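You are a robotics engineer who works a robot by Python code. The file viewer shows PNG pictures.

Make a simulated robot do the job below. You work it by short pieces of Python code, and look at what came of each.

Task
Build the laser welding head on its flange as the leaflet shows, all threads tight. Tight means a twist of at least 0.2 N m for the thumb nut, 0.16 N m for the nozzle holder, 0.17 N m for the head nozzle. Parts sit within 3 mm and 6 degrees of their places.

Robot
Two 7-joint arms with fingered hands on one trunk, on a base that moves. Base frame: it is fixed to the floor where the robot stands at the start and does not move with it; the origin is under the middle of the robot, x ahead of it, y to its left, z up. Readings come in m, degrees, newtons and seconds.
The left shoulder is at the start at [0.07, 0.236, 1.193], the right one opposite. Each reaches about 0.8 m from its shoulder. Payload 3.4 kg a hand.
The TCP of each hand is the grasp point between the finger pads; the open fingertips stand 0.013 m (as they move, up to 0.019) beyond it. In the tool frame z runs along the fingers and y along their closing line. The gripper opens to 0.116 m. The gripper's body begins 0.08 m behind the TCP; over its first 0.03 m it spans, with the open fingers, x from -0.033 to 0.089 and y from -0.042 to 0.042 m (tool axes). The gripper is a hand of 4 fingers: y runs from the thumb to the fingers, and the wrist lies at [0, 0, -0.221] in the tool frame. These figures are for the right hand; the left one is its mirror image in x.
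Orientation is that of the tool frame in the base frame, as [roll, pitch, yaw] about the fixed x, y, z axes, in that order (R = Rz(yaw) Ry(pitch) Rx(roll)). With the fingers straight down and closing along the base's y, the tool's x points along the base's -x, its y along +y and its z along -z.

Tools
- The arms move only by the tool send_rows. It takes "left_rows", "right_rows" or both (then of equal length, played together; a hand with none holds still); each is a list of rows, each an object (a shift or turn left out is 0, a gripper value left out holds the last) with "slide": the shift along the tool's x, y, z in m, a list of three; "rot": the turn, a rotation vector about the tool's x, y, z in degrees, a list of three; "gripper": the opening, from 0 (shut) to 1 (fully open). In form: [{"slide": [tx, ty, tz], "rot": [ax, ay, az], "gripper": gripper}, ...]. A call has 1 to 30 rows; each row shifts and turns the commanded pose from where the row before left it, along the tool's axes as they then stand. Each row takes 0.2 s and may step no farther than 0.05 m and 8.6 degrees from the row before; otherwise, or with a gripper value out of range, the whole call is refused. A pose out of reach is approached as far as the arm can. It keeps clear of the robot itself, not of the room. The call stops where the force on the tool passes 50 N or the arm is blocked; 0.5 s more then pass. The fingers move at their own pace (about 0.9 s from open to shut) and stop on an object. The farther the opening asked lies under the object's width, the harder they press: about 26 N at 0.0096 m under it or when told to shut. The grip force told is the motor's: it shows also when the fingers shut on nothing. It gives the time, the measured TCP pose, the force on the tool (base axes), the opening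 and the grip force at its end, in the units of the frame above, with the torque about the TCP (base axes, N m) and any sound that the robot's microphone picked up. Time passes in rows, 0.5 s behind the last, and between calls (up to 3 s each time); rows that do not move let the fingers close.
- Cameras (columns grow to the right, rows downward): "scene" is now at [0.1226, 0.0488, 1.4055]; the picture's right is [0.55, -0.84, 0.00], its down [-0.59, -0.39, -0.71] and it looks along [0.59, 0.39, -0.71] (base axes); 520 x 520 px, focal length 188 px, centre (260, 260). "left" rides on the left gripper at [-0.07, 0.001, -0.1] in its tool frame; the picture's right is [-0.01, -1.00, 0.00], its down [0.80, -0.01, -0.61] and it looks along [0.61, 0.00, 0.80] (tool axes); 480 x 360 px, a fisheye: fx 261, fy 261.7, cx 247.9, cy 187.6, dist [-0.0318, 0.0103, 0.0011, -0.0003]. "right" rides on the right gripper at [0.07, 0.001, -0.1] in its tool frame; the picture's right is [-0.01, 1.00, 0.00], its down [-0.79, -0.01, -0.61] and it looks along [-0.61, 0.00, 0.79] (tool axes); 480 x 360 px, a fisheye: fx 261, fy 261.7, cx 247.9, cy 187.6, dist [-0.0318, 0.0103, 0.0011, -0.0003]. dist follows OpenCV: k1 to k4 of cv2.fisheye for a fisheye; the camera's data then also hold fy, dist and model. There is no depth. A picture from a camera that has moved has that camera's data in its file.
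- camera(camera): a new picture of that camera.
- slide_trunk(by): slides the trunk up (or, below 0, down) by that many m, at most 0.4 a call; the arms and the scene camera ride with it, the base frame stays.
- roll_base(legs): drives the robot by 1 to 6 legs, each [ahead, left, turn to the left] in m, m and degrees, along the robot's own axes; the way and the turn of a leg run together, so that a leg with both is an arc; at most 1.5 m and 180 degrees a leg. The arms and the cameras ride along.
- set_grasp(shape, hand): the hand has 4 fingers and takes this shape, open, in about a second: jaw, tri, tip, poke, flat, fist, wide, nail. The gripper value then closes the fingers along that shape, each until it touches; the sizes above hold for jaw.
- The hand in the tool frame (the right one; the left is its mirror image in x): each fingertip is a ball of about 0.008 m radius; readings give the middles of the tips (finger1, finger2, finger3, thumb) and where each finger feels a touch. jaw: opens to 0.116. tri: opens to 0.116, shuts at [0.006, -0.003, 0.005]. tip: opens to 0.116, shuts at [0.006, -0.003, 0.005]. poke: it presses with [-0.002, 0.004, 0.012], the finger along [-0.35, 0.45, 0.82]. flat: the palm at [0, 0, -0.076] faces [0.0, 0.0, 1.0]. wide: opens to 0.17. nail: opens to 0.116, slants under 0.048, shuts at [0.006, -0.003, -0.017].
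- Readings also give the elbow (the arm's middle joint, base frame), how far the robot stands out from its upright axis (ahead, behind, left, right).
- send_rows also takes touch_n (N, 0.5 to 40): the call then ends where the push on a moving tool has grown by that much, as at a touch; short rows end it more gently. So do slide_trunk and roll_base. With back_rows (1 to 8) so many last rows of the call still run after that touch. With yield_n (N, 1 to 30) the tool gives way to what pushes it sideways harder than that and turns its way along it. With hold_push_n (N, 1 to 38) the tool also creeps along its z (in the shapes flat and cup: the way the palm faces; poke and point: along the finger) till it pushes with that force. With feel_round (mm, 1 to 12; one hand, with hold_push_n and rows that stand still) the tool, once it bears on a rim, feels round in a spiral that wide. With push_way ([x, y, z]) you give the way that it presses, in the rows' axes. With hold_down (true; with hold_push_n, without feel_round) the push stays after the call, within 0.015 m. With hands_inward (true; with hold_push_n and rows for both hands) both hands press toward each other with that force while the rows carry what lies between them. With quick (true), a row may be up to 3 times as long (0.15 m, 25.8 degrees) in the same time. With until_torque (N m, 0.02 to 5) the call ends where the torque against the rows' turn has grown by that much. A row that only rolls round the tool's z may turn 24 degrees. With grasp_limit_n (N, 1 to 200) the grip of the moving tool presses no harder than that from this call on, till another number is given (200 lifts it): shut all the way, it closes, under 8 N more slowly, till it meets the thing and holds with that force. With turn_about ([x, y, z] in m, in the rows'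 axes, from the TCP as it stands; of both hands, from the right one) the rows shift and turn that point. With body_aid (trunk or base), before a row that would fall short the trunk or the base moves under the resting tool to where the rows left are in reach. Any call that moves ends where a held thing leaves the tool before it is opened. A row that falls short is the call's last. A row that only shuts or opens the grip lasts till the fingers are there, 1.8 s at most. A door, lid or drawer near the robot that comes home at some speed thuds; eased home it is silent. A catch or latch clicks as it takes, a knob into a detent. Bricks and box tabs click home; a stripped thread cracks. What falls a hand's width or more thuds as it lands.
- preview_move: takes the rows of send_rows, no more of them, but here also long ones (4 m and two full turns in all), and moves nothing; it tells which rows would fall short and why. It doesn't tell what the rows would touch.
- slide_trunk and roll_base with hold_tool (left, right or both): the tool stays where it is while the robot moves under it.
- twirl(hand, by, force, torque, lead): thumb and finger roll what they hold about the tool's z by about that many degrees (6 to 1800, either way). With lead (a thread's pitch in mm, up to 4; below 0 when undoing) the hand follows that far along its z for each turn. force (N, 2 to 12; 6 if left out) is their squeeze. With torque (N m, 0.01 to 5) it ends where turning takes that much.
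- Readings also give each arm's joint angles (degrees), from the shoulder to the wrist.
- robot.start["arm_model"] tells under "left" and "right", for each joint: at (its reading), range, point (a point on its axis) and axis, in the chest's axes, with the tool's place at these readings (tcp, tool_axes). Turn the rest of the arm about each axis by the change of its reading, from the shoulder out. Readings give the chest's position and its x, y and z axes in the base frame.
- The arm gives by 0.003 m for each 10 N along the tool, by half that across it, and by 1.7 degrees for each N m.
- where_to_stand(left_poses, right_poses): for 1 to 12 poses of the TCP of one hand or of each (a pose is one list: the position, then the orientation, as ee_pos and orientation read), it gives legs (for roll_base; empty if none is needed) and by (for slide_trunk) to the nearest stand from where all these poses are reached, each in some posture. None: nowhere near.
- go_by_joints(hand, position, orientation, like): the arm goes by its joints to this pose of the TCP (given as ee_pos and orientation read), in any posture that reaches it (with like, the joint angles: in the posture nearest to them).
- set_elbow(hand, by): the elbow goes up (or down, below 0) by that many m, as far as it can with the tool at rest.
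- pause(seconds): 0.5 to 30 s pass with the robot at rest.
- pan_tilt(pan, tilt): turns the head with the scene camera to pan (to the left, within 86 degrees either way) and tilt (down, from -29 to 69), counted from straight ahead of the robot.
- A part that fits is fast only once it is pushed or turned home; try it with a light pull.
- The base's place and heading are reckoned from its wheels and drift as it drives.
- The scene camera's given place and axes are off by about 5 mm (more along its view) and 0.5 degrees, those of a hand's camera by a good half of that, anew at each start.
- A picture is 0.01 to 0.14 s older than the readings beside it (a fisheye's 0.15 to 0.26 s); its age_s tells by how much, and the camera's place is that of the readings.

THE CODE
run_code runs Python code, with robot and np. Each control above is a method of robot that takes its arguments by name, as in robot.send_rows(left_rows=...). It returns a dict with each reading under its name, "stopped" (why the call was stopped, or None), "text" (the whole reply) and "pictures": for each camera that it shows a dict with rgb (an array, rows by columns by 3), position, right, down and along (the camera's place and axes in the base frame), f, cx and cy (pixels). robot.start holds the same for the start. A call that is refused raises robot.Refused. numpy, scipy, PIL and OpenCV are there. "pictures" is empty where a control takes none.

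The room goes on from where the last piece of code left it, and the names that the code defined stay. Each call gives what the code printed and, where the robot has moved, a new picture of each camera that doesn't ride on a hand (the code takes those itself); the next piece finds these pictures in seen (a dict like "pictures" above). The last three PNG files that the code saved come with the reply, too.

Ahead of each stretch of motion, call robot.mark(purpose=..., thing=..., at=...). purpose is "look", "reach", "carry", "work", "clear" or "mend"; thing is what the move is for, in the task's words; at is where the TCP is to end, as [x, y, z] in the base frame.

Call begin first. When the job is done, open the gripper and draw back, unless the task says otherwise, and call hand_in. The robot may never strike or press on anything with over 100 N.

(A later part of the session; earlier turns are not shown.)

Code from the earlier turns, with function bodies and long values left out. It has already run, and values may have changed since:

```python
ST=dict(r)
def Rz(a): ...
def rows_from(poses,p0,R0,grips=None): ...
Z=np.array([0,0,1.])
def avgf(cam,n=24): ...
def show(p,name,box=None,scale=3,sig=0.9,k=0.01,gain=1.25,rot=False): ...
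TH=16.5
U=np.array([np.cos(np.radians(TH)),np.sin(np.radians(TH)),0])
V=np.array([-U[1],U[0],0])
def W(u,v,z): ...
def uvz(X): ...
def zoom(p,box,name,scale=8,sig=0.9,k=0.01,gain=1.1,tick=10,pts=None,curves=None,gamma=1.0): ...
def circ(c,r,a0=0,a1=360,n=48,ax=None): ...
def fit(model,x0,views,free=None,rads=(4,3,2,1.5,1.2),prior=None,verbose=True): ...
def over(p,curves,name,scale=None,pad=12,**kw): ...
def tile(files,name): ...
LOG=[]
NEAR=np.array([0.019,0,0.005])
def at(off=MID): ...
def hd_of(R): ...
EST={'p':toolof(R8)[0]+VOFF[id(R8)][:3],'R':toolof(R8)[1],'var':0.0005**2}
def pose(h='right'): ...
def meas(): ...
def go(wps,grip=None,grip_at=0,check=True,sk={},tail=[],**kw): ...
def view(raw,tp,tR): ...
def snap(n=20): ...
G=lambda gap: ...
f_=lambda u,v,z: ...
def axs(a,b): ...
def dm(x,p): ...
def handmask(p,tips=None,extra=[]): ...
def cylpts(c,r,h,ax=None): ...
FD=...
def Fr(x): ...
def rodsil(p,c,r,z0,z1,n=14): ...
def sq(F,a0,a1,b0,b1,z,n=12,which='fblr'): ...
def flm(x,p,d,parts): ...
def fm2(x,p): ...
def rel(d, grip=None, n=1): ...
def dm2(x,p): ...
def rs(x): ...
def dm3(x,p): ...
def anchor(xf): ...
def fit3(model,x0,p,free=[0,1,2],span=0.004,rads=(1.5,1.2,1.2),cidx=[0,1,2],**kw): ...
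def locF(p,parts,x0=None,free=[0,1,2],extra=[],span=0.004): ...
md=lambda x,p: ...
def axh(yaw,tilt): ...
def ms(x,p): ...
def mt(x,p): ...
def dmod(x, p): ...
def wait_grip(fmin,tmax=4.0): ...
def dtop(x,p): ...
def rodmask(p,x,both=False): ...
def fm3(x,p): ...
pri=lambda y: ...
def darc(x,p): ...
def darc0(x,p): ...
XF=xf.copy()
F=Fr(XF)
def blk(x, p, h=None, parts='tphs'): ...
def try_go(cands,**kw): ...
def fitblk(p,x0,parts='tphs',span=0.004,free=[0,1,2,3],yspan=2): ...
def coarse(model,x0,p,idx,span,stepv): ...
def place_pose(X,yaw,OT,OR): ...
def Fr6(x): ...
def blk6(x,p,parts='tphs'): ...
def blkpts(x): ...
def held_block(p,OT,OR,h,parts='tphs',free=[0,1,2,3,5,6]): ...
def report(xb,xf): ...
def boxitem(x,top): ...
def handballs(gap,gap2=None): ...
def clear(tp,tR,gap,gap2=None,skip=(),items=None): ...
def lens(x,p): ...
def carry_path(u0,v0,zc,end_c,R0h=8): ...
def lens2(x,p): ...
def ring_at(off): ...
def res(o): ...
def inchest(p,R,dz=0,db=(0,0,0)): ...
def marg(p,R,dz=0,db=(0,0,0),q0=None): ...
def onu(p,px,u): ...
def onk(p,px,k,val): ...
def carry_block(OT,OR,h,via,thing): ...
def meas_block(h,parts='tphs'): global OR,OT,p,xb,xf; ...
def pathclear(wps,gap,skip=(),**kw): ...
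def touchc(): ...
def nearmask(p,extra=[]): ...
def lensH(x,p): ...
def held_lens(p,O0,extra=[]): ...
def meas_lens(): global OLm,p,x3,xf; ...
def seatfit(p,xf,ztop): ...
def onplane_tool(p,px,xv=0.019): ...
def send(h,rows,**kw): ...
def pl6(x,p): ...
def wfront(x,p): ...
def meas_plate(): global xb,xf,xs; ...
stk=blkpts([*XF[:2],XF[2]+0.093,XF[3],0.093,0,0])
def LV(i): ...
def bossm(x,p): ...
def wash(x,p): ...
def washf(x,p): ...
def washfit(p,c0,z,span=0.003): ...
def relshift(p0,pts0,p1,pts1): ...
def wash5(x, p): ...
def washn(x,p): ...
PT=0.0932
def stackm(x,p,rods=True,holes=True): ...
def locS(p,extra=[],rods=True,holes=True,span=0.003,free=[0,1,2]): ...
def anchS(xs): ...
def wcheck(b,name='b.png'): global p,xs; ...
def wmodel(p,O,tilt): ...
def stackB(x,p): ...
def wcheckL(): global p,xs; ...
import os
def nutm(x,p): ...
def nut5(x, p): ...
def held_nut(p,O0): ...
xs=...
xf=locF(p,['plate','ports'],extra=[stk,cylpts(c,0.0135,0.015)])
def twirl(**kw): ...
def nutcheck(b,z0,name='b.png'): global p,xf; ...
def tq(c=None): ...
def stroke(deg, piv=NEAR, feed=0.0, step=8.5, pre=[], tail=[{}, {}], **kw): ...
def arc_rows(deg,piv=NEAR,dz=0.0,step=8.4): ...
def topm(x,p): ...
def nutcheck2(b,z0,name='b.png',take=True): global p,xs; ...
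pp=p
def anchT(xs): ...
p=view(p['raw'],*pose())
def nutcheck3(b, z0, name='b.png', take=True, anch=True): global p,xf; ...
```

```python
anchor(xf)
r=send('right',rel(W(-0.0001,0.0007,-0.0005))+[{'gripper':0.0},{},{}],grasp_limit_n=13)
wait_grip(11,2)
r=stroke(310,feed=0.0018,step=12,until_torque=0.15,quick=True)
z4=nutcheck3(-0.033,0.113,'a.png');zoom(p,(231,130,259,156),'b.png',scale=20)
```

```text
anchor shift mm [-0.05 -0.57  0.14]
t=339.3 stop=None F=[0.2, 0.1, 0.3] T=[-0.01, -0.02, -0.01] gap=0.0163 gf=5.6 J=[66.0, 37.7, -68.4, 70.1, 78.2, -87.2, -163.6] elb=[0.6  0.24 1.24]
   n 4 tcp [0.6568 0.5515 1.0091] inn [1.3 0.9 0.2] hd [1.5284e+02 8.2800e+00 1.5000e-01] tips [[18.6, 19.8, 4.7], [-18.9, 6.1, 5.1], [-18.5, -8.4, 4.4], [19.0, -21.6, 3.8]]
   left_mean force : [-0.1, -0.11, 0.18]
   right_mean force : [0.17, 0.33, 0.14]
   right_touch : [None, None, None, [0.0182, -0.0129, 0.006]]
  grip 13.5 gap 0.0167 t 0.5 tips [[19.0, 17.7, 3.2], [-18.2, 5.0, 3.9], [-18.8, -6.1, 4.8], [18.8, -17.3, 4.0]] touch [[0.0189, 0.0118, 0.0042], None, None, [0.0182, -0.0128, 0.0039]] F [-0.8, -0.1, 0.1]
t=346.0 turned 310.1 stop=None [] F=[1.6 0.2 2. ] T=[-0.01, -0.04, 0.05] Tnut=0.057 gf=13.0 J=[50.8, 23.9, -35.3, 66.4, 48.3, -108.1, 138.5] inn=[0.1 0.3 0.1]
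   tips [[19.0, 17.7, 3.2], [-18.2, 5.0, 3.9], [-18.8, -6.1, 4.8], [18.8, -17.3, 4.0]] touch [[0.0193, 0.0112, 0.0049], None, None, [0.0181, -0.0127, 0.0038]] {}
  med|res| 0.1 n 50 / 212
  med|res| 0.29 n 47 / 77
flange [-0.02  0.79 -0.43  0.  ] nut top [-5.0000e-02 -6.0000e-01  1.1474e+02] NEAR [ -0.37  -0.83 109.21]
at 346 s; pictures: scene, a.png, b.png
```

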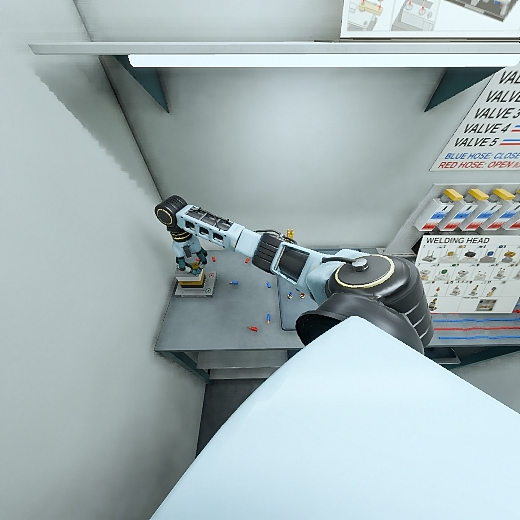

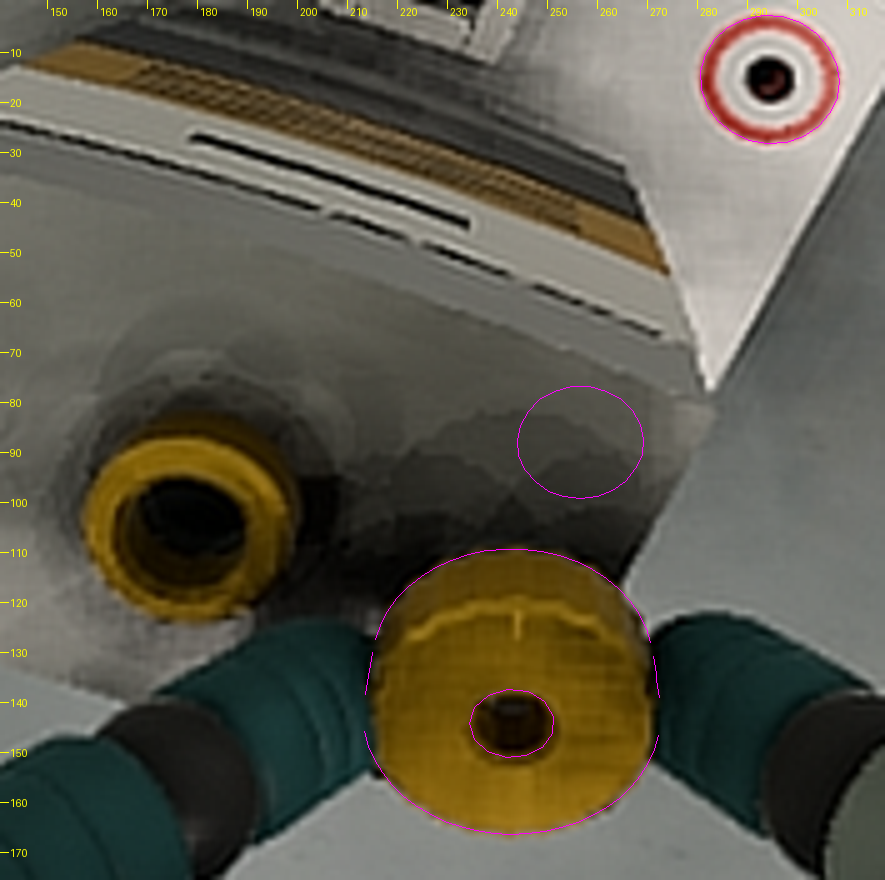

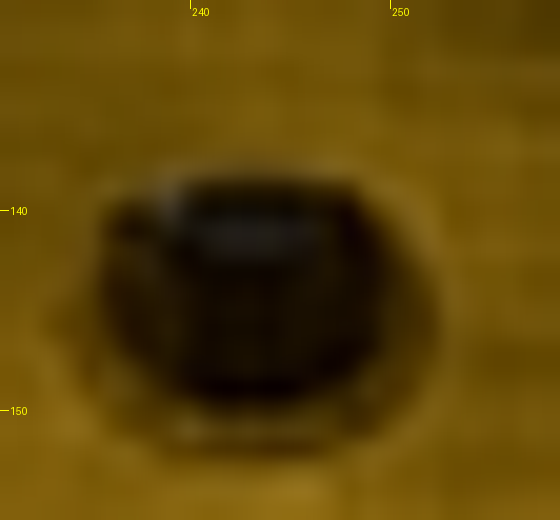

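```python
o=robot.camera(camera='right');print([k for k in o if k!='pictures']);print(o['text'][:600])
vals=[robot.camera(camera='right').get('right_wrist_torque') for i in range(5)];print(vals)
pp=p
for i in (-3,-1):
    p=LV(len(LOG)+i);print(np.round(hd_of(p['tR']),1));nutcheck3(-0.033,0.1145,'a.png',False)
    c=Fr(xf)(0,-0.033,0.1145);p['mask']=handmask(p,extra=[cylpts(c,0.014,0.018),cylpts(F(0,0.033,0.112),0.0085,0.018)]);xs=fit3(topm,xf,p,span=0.001);
    p['mask']=nearmask(p);x=fit(nutm,uvz(c),[p],free=[0,2],rads=(2,1.5,1.2));print('   rel plate',(x-xs[:3])*1e3)
p=pp
```

```text
['stopped', 'text', 'taken']
taken
[None, None, None, None, None]
[-1.571e+02  8.300e+00  1.000e-01]
  med|res| 0.13 n 50 / 212
  med|res| 0.28 n 46 / 77
flange [ 0.42  1.21 -0.49  0.  ] nut top [-4.000e-02 -1.430e+00  1.152e+02] NEAR [ -0.81  -1.25 109.27]
  med|res| 0.19 n 47 / 92
  med|res| 0.32 n 32 / 77
   rel plate [  1.59638987 -31.52683728 117.78067691]
[-157.2    8.3    0.2]
  med|res| 0.1 n 50 / 212
  med|res| 0.29 n 47 / 77
flange [-0.02  0.79 -0.43  0.  ] nut top [-5.0000e-02 -6.0000e-01  1.1474e+02] NEAR [ -0.37  -0.83 109.21]
  med|res| 0.12 n 41 / 92
  med|res| 0.49 n 44 / 77
   rel plate [  0.73201237 -32.13794078 115.3894985 ]
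at 346 s; pictures: a.png
```

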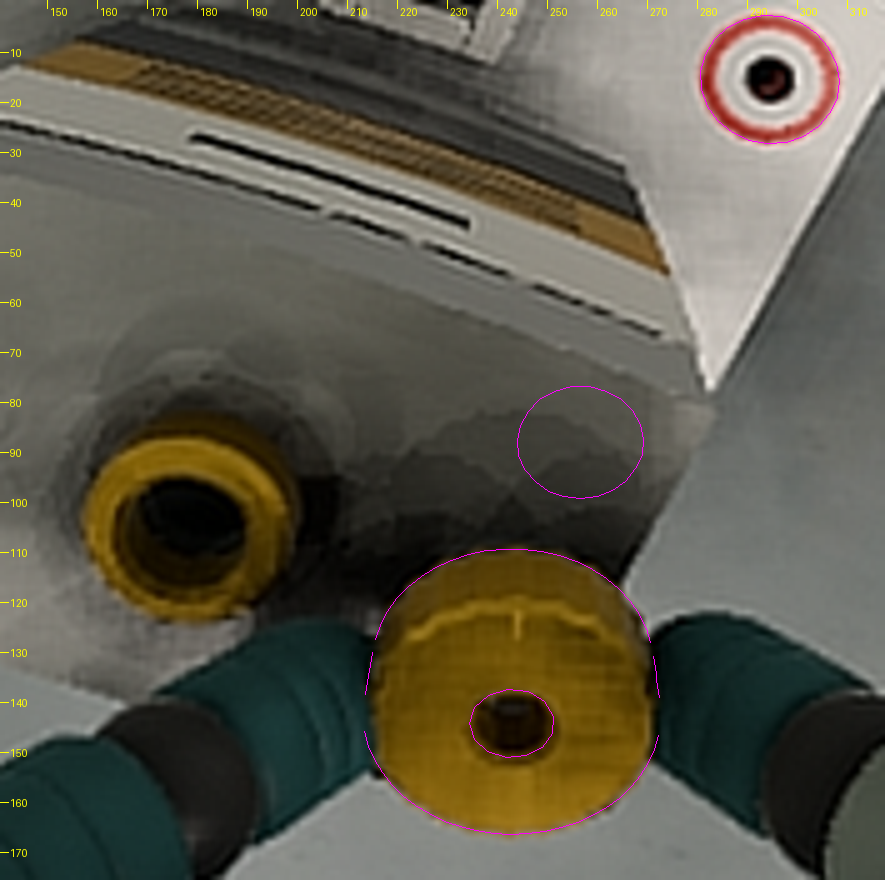

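```python
r=stroke(-67,step=17,pre=[{'gripper':G(0.033)}],tail=[{},{}],quick=True)
z5=nutcheck3(-0.033,0.114,'a.png');zoom(p,(231,130,259,156),'b.png',scale=20);show(p,'c.png')
```

```text
t=348.5 turned -67.1 stop=None [] F=[-0.4 -0.1 -0.4] T=[-0.01, 0.0, 0.01] Tnut=0.003 gf=0.2 J=[55.5, 27.8, -47.5, 67.8, 50.1, -106.4, 75.6] inn=[ 0.3  0.5 -1. ]
   tips [[19.2, 24.6, 5.8], [-18.6, 23.9, 5.0], [-18.6, -24.3, 5.2], [19.0, -25.4, 5.1]] touch None {}
  med|res| 0.16 n 52 / 212
  med|res| 0.22 n 64 / 77
flange [-0.23  1.23 -1.66  0.  ] nut top [  0.2   -0.83 115.76] NEAR [ -0.16  -1.28 110.44]
at 348 s; pictures: scene, a.png, b.png, c.png
```

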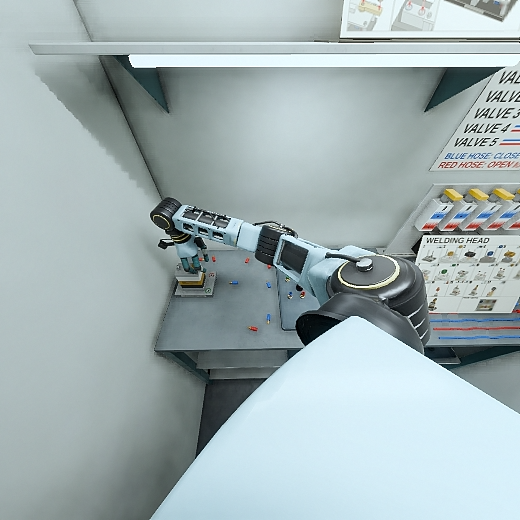

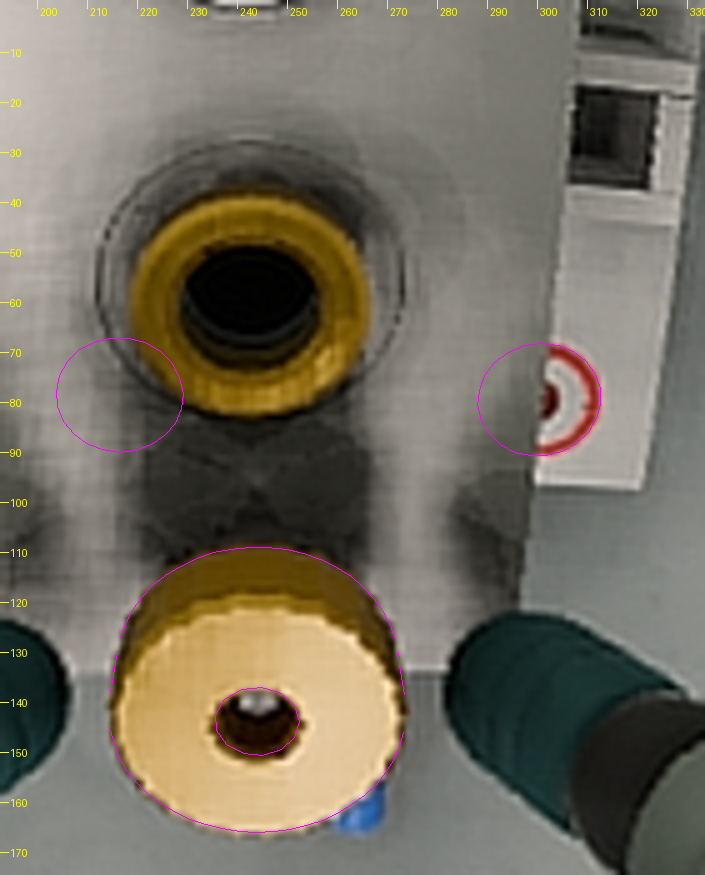

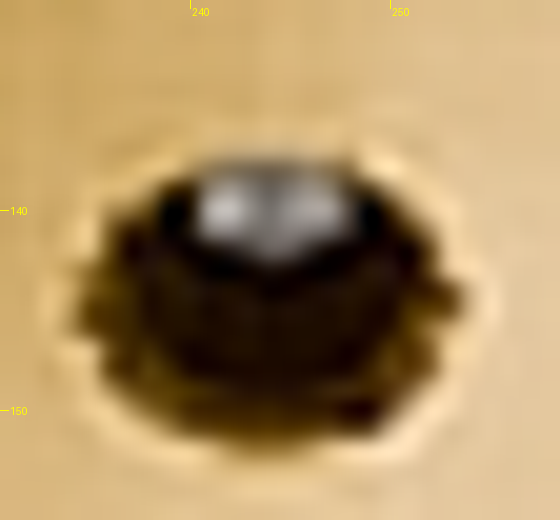

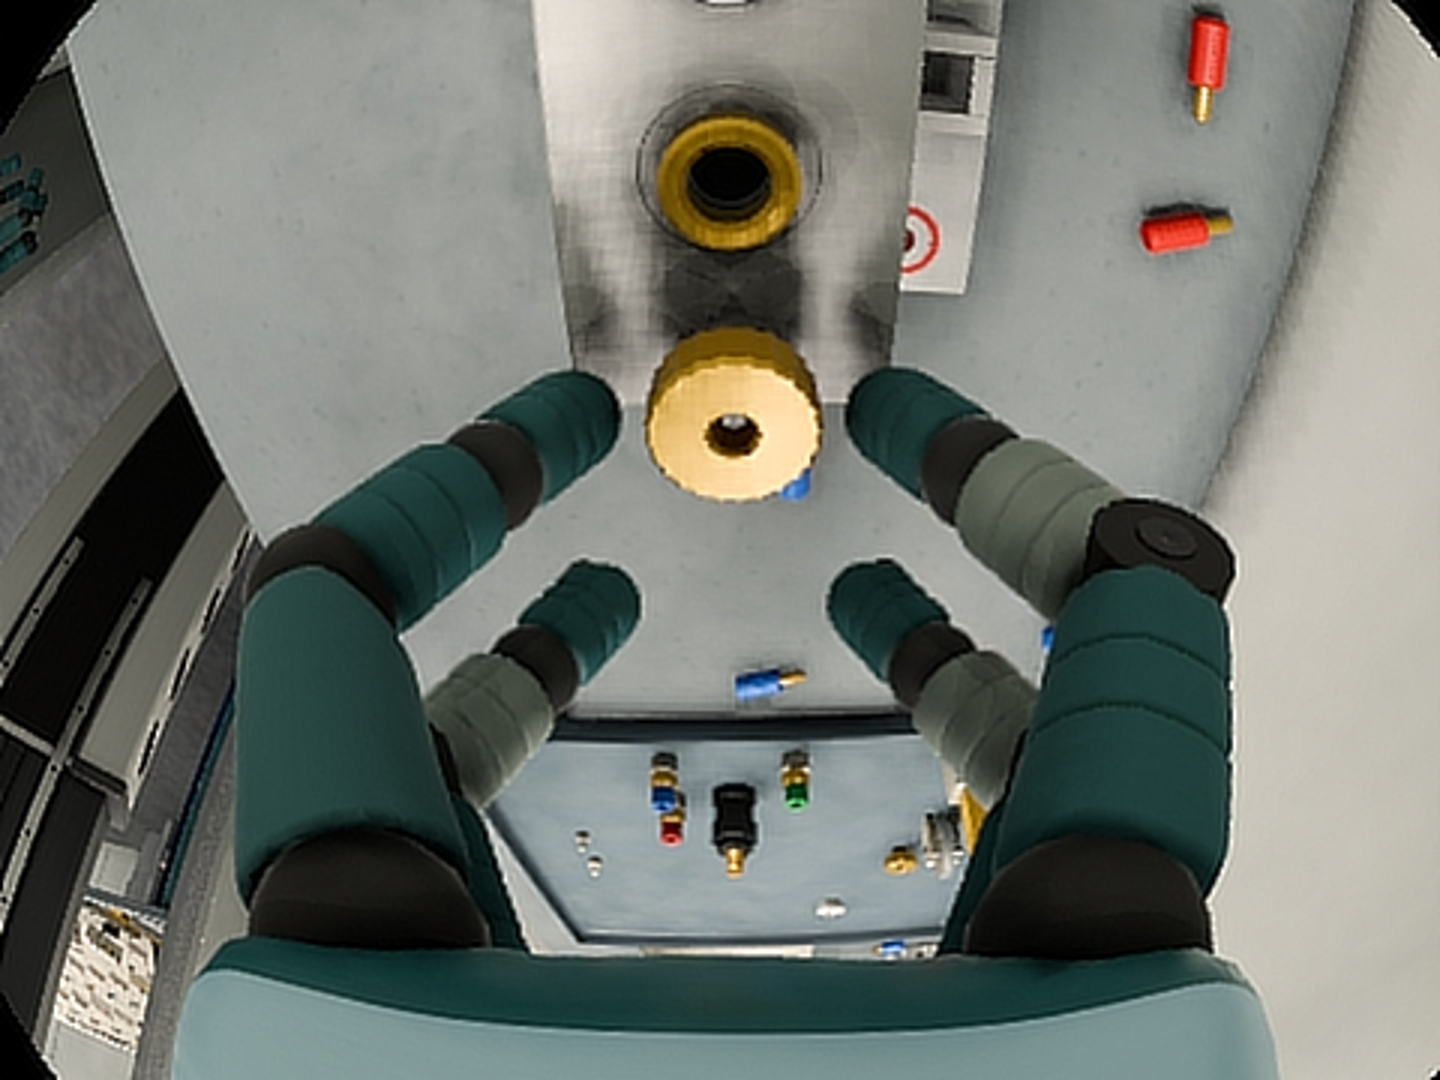

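```python
def orbit_pts(cycles,Y,rho,t0,t1,ns=4,nt=2,feed=0.001):
    # offsets of the pinch middle from the nut's axis: (along heading, to the left, down)
    a0=np.arcsin(t0/rho);a1=np.arcsin(t1/rho);o=[];turn=0
    for c in range(cycles):
        for sgn in (1,-1):
            # left tip moves forward (clockwise from above), right tip backward
            aa=np.linspace(a0,a1,ns+1) if sgn>0 else np.linspace(a1,a0,ns+1)
            pts=[np.array([rho*np.sin(a),sgn*(rho*np.cos(a)-Y),0]) for a in aa]
            if o and nt>1:
                last=o[-1].copy();last[2]=0
                for k in range(1,nt): q=last+(pts[0]-last)*k/nt;q[2]=turn*feed;o.append(q)
            for i,q in enumerate(pts):
                if i: turn+=(a1-a0)/ns*rho/0.013/2/np.pi
                q[2]=turn*feed;o.append(q)
    return o,turn
def orbit(cycles,d0,rho=0.0193,t0=-0.011,t1=0.011,ns=4,nt=2,feed=0.001,**kw):
    # d0: where the nut's axis lies from the pinch middle (base axes, horizontal + wanted height change)
    p0,R0=pose();h=Rz(TH+hd_of(R0)[0]);tips=np.array(ST['right_fingertips']);Y=(tips[0,1]-tips[3,1])/2
    pts,turn=orbit_pts(cycles,Y,rho,t0,t1,ns,nt,feed)
    pts=[np.array([t0,0,0])]+pts+[np.array([t0,0,turn*feed]),np.array([0,0,turn*feed])]
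    ps=[(p0+d0+h[:,0]*q[0]+h[:,1]*q[1]-Z*q[2],R0) for q in pts]
    rows=rows_from(ps,p0,R0,[None]*len(ps))+[{}]
    print('rows',len(rows),'turns',round(turn,2));return send('right',rows,**kw)
r=orbit(2,W(0.0003,0.0004,0.0003))
z6=nutcheck3(-0.033,0.113,'a.png');zoom(p,(231,130,259,156),'b.png',scale=20)
```

```text
rows 27 turns 1.15
t=354.1 stop=None F=[0.6, -0.5, -0.4] T=[0.04, 0.02, 0.0] gap=0.0334 gf=0.0 J=[55.6, 27.7, -48.0, 67.1, 50.3, -105.9, 75.5] elb=[0.58 0.27 1.2 ]
   n 27 tcp [0.6733 0.5253 1.0064] inn [ 0.5 -0.8 -0.6] hd [-90.19   8.37   0.17] tips [[19.2, 24.6, 5.8], [-18.6, 23.9, 5.0], [-18.6, -24.3, 5.2], [18.0, -25.1, 4.7]]
  med|res| 0.18 n 55 / 212
  med|res| 0.31 n 67 / 77
flange [ 0.03 -1.3  -1.36  0.  ] nut top [  0.21  -0.14 115.7 ] NEAR [  0.12   1.33 109.03]
at 354 s; pictures: scene, a.png, b.png
```

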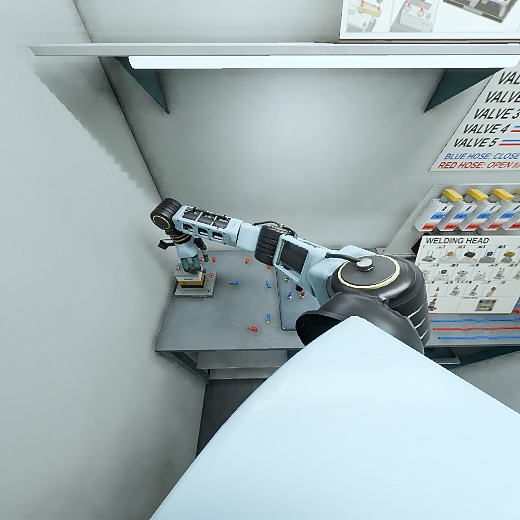

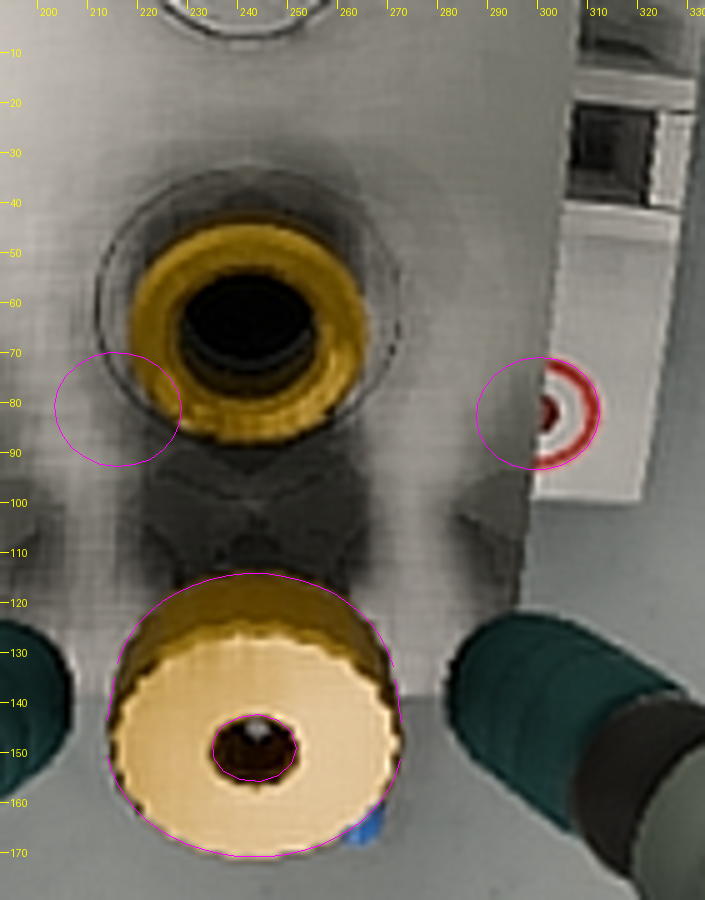

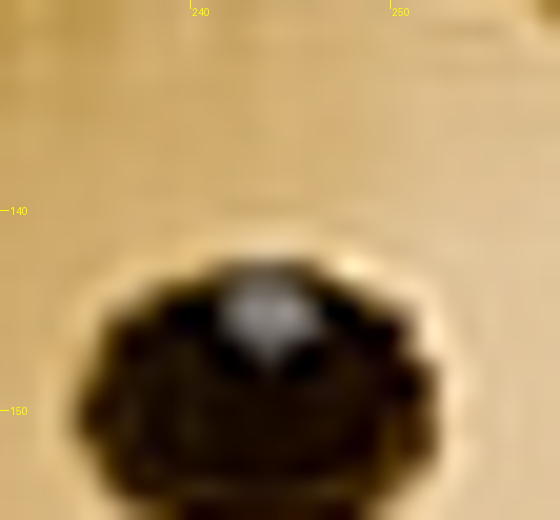

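```python
pA=snap();p=pA;z6=nutcheck3(-0.033,0.113,'a.png',False)
p['mask']=nearmask(p);c0=uvz(Fr(xf)(0,-0.033,0.1145));xn=fit(nutm,c0,[p],free=[0,1,2],rads=(2,1.5,1.2));dn=(xn-at(NEAR));print('nut from pinch',dn*1e3)
p0,R0=pose();h=Rz(TH+hd_of(R0)[0]);Y=0.0249;rho=0.0175
d0=W(dn[0],dn[1],0.0008)
def P(a,sg,rho=rho,dz=0): return (p0+d0+h[:,0]*rho*np.sin(np.radians(a))+h[:,1]*sg*(rho*np.cos(np.radians(a))-Y)-Z*dz,R0)
ps=[(p0+d0-h[:,0]*0.009,R0),P(-32,1)]
r=send('right',rows_from(ps,p0,R0,[None]*2)+[{},{},{}]);print('F along,left',(h.T@np.array(r['right_mean force'])).round(2))
p1=snap();zoom(p1,(190,100,300,200),'t1.png',scale=7)
ps=[P(a,1) for a in np.linspace(-32,32,7)[1:]]
r=send('right',rows_from(ps,*pose(),[None]*6)+[{},{},{}]);print('F along,left',(h.T@np.array(r['right_mean force'])).round(2))
p2=snap();zoom(p2,(190,70,300,170),'t2.png',scale=7);tile(['t1.png','t2.png'],'b.png')
for f in ['t1.png','t2.png']: os.remove(f)
```

```text
med|res| 0.18 n 55 / 212
  med|res| 0.31 n 67 / 77
flange [ 0.02 -1.3  -1.36  0.  ] nut top [  0.22  -0.15 115.68] NEAR [  0.13   1.33 109.03]
  med|res| 0.26 n 66 / 77
nut from pinch [ 0.08759514 -1.66320115  6.40495431]
t=355.8 stop=None F=[3.0, 2.1, 1.0] T=[-0.01, -0.01, -0.06] gap=0.0334 gf=0.1 J=[55.7, 26.3, -48.1, 67.4, 50.0, -106.4, 76.9] elb=[0.57 0.27 1.2 ]
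   n 5 tcp [0.6636 0.5328 1.0073] inn [ 0.9 -0.5  0.1] hd [-90.23   8.43   0.18] tips [[18.8, 26.5, 6.3], [-18.6, 23.9, 5.0], [-18.6, -24.3, 5.2], [18.0, -25.1, 4.7]]
   left_mean force : [-0.08, -0.21, 0.0]
   right_mean force : [1.88, 0.75, 0.41]
   right_touch : [[0.016, 0.021, 0.0055], None, None, None]
F along,left [-0.19  2.01  0.41]
t=357.8 stop=None F=[3.7, -0.3, 0.1] T=[0.01, -0.01, -0.05] gap=0.0325 gf=0.2 J=[53.1, 29.9, -46.8, 72.8, 50.9, -107.4, 77.8] elb=[0.58 0.26 1.19]
   n 9 tcp [0.6639 0.5142 1.007 ] inn [ 2.3 -0.6 -0.9] hd [-90.46   8.47   0.16] tips [[18.5, 22.7, 5.1], [-18.6, 23.9, 5.0], [-18.6, -24.3, 5.2], [18.0, -25.1, 4.7]]
   left_mean force : [0.11, -0.32, 0.11]
   right_mean force : [3.28, 0.56, 0.07]
   right_touch : [[0.0224, 0.0179, 0.0047], None, None, None]
F along,left [0.38 3.31 0.07]
at 358 s; pictures: scene, a.png, b.png
```

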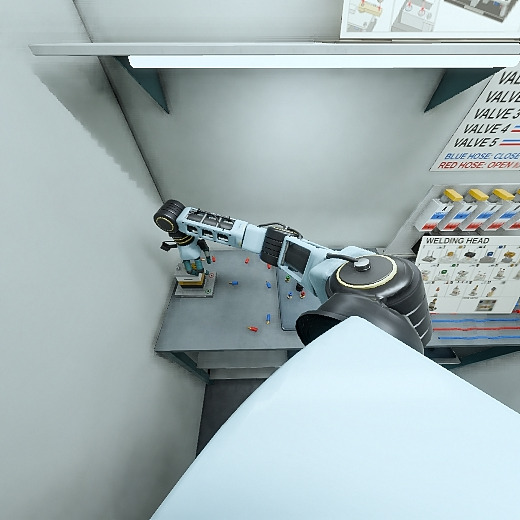

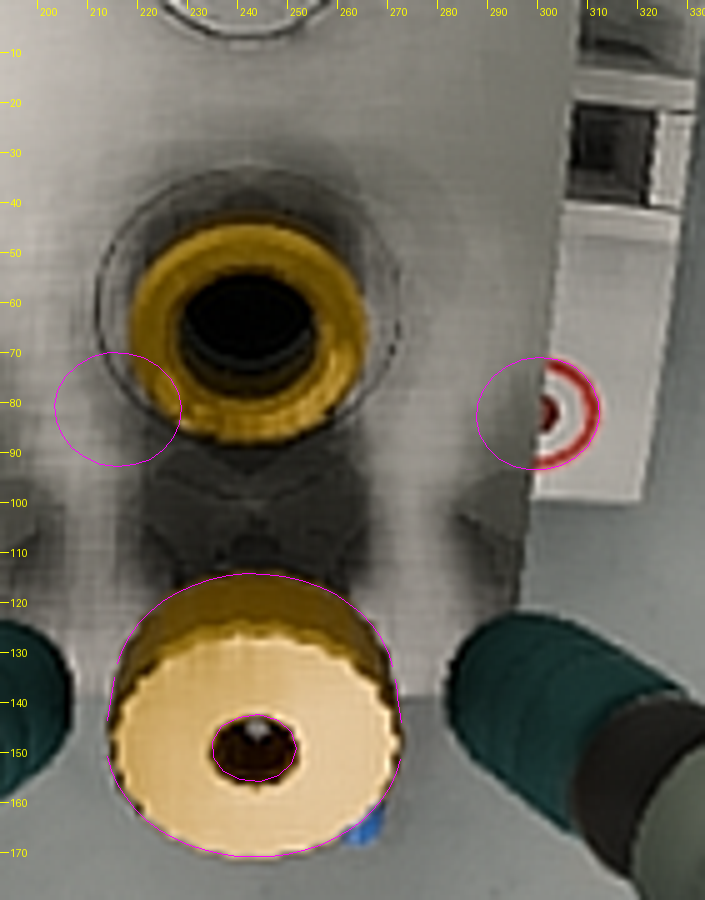

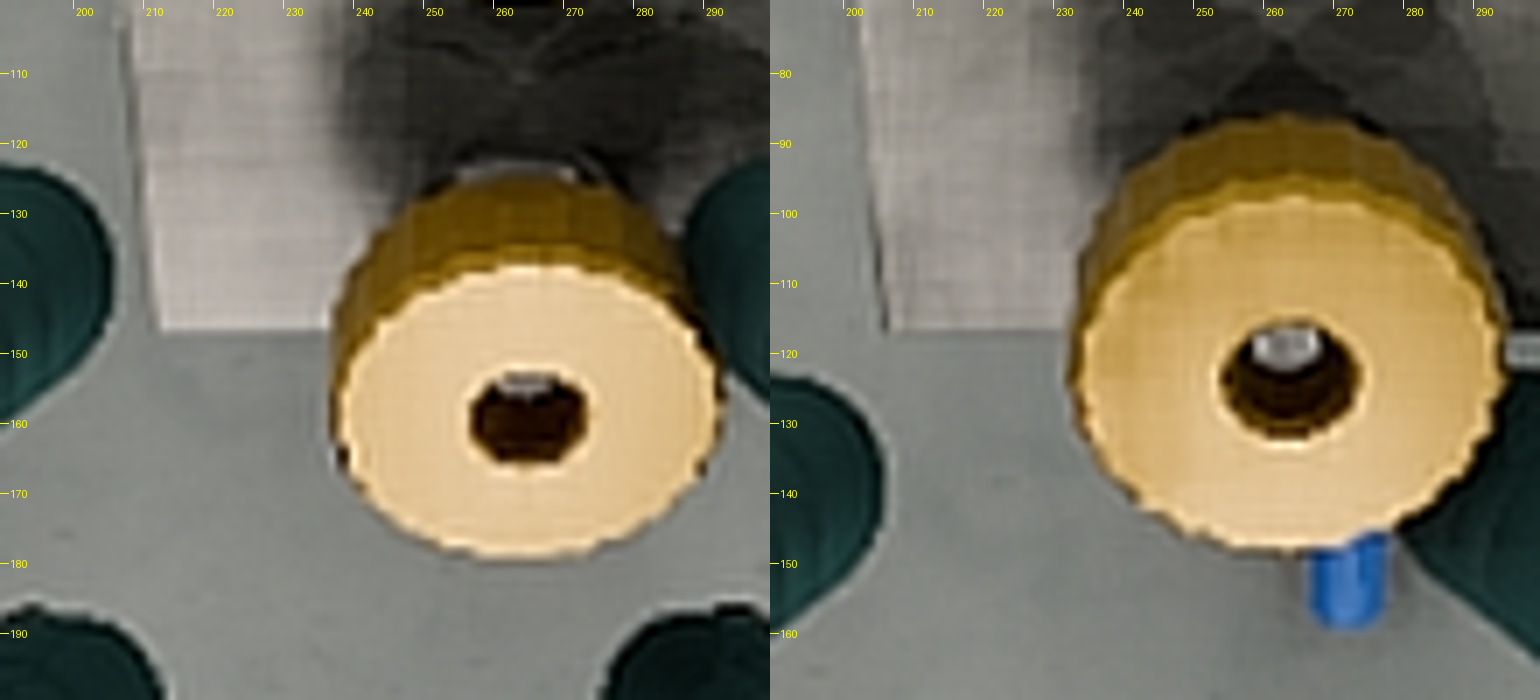

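```python
def roll_rows(ctr,R0,strokes,sg0,Y,rho,a0,a1,ns=5,feed=0.001,home=True):
    h=Rz(TH+hd_of(R0)[0]);ps=[];dz=0;sg=sg0;last=pose()[0]
    for s_ in range(strokes):
        aa=np.radians(np.linspace(a0,a1,ns+1) if sg>0 else np.linspace(a1,a0,ns+1))
        for i,a in enumerate(aa):
            if i: dz+=np.radians(a1-a0)/ns*0.019/0.013/2/np.pi*feed
            q=ctr+h[:,0]*rho*np.sin(a)+h[:,1]*sg*(rho*np.cos(a)-Y)-Z*dz
            if i==0: ps.append(((last+q)/2,R0))
            ps.append((q,R0));last=q
        sg=-sg
    if home: ps+=[(ctr+h[:,0]*rho*np.sin(aa[-1])*0.8-Z*dz,R0),(ctr-Z*dz,R0)]
    return rows_from(ps,*pose(),[None]*len(ps)),dz
ctr=p0+d0
rows,dz=roll_rows(ctr,R0,3,-1,0.0249,0.0165,-36,36)
r=send('right',rows+[{},{},{}]);ctr=ctr-Z*dz
z6=nutcheck3(-0.033,0.113,'a.png');zoom(p,(231,130,259,156),'b.png',scale=20)
```

```text
t=363.2 stop=None F=[-0.3, -0.3, 0.5] T=[0.0, 0.01, -0.02] gap=0.0332 gf=0.0 J=[55.8, 28.3, -48.4, 68.0, 51.1, -106.2, 75.7] elb=[0.58 0.27 1.2 ]
   n 26 tcp [0.6732 0.5237 1.0064] inn [-0.6  0.2  0.2] hd [-89.96   8.61   0.13] tips [[19.0, 24.1, 3.5], [-18.6, 23.9, 5.0], [-18.6, -24.3, 5.2], [20.0, -25.0, 4.9]]
   left_mean force : [-0.03, -0.02, -0.13]
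   right_mean force : [-0.01, -0.2, 0.07]
  med|res| 0.18 n 57 / 212
  med|res| 0.2 n 65 / 77
flange [ 1.22 -0.25 -0.83  0.  ] nut top [ 1.1000e-01 -9.0000e-02  1.1456e+02] NEAR [ -1.24  -1.35 108.4 ]
at 363 s; pictures: scene, a.png, b.png
```

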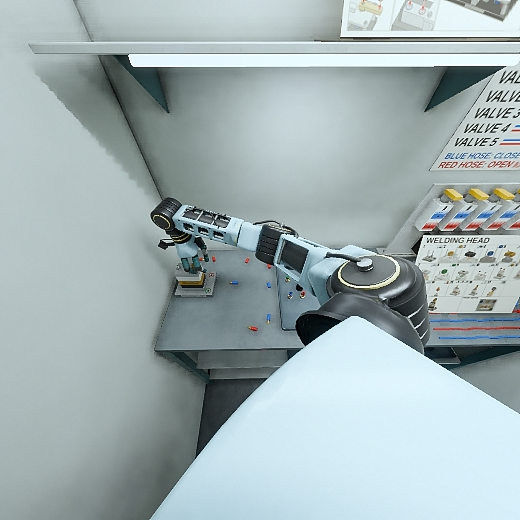

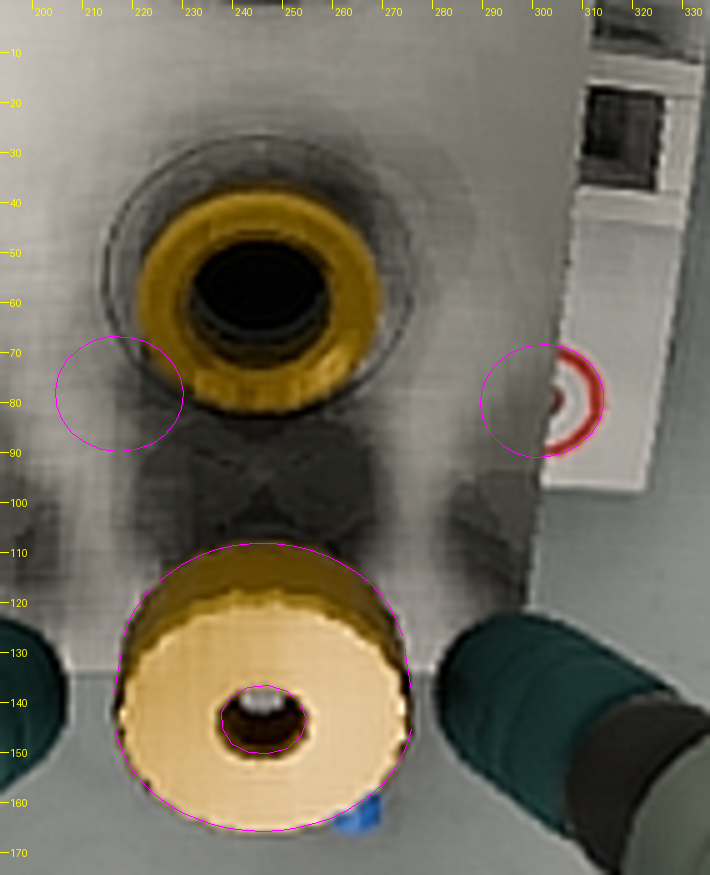

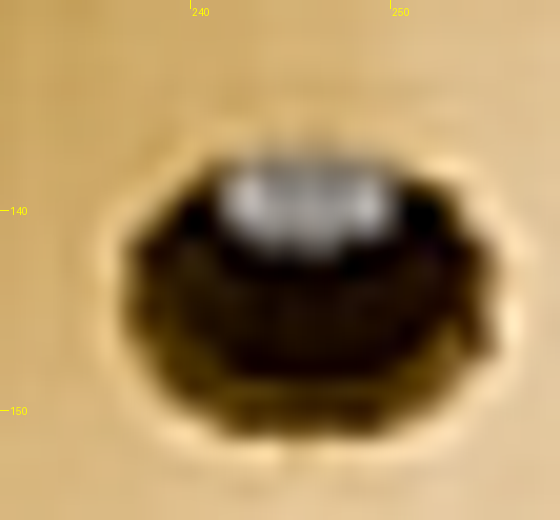

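```python
import inspect
print(ST['text'])
h=nutcheck3(-0.033,0.1143,'b.png')
show(p,'a.png') if 'show' in globals() else None
```

```text
time: 363.2
left_ee_pos: [-0.1337, 0.5425, 0.558]
left_orientation: [-180.0, 19.9, -113.1]
left_force: [-0.5, 0.2, 0.0]
left_mean force: [-0.03, -0.02, -0.13]
left_wrist_torque: [0.02, 0.0, 0.0]
left_finger_gap: 0.0162
left_gripper_force: 0.1
left_shape: jaw
left_fingertips: [[-0.0189, 0.0169, 0.005], [0.0193, 0.0162, 0.0055], [0.0203, -0.0168, 0.0049], [-0.0192, -0.0169, 0.0045]]
left_joint angles: [-19.6, 5.3, -6.1, 40.2, -141.2, 0.2, -120.6]
left_elbow: [-0.1904, 0.3992, 1.061]
right_ee_pos: [0.4967, 0.6937, 1.0061]
right_orientation: [179.8, 8.6, 106.5]
right_force: [-0.3, -0.3, 0.5]
right_mean force: [-0.01, -0.2, 0.07]
right_wrist_torque: [0.0, 0.01, -0.02]
right_finger_gap: 0.0332
right_gripper_force: 0.0
right_shape: tip
right_fingertips: [[0.019, 0.0241, 0.0035], [-0.0186, 0.0239, 0.005], [-0.0186, -0.0243, 0.0052], [0.02, -0.025, 0.0049]]
right_joint angles: [55.8, 28.3, -48.4, 68.0, 51.1, -106.2, 75.7]
right_elbow: [0.477, 0.4201, 1.2002]
right joints allow a turn about the tool's z of: [110.0, -250.0]
trunk travel left (down, up): [-0.834, 0.106]
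robot x, y, heading: [0.0421, 0.2892, 66.8]
stands out: [0.641, 0.263, 0.318, 0.423]
chest position: [0.0467, 0.293, 1.3273]
chest axes: [[0.3937, 0.9193, -0.0018], [-0.9193, 0.3937, 0.0002], [0.0009, 0.0016, 1.0]]
head pan, tilt: [-50.0, 50.0]
  med|res| 0.19 n 57 / 212
  med|res| 0.2 n 65 / 77
flange [ 1.22 -0.24 -0.81  0.  ] nut top [ 1.1000e-01 -1.0000e-01  1.1454e+02] NEAR [ -1.23  -1.36 108.38]
at 363 s; pictures: b.png, a.png
```

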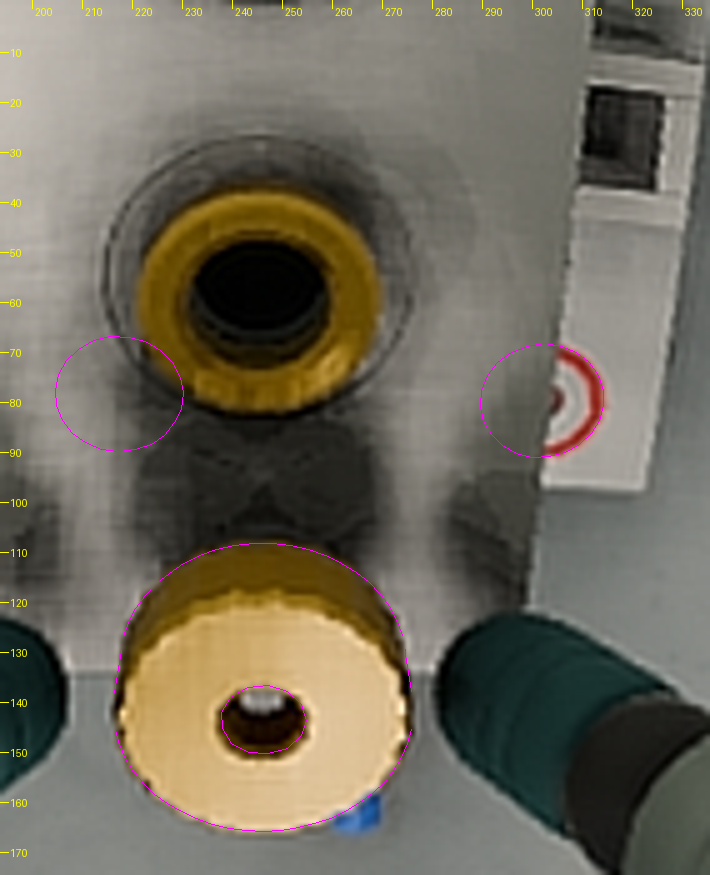

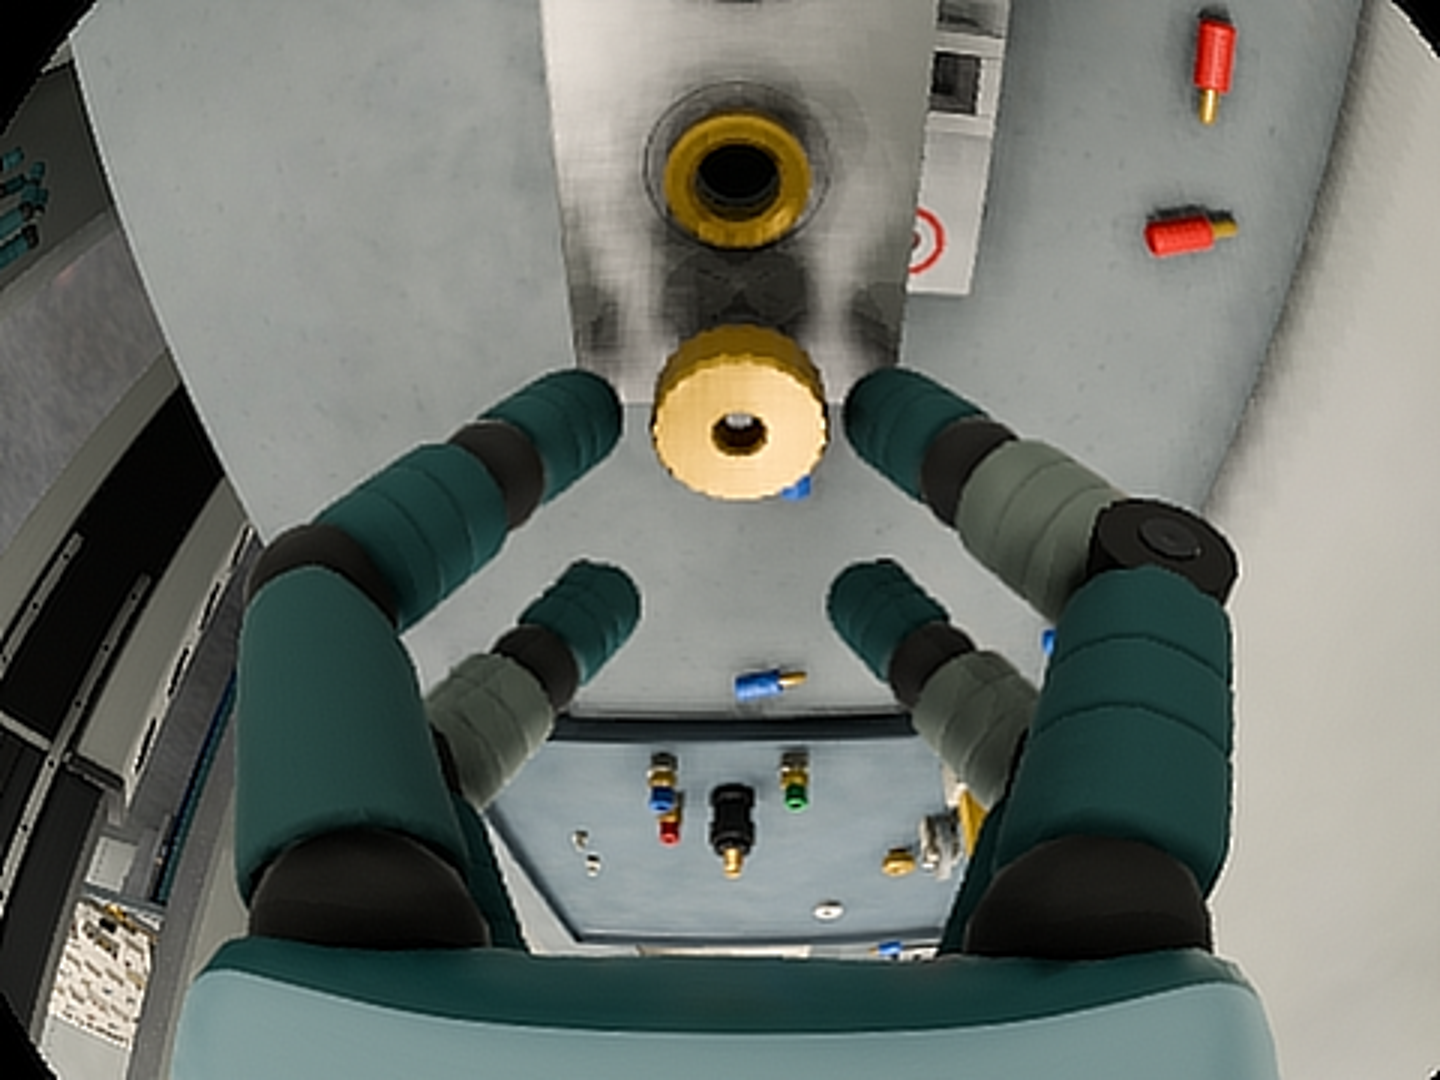

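```python
hb=handballs(0.035);print(hb.shape)
ps_=avgf('scene',3)
show(ps_,'a.png',scale=2)
print(robot.start['arm_model']['right'])
```

```text
(75, 4)
{'at': [128.88, -2.92, -74.15, 65.47, 123.12, -115.14, -8.4], 'range': [[-66.0, 170.0], [-23.0, 147.0], [-147.0, 147.0], [2.0, 144.0], [-164.0, 164.0], [-115.0, 115.0], [-172.0, 172.0]], 'point': [[0.068, -0.1714, -0.0001], [0.068, -0.2383, -0.0002], [0.1317, -0.2342, 0.0513], [0.2743, -0.1971, 0.1769], [0.3098, -0.1204, 0.2326], [0.3369, 0.0642, 0.3208], [0.337, 0.0644, 0.2658]], 'axis': [[0.0, -1.0, -0.0018], [0.6291, 0.0014, -0.7774], [0.7763, 0.0498, 0.6283], [-0.5943, -0.2741, 0.7561], [0.1313, 0.8944, 0.4275], [0.9893, -0.1461, 0.0019], [0.0023, 0.0027, -1.0]], 'slides': [False, False, False, False, False, False, False], 'tcp': [0.3374, 0.0648, 0.0994], 'tool_axes': [[-1.0, 0.0, -0.0023], [0.0, 1.0, 0.0027], [0.0023, 0.0027, -1.0]]}
at 363 s; pictures: a.png
```

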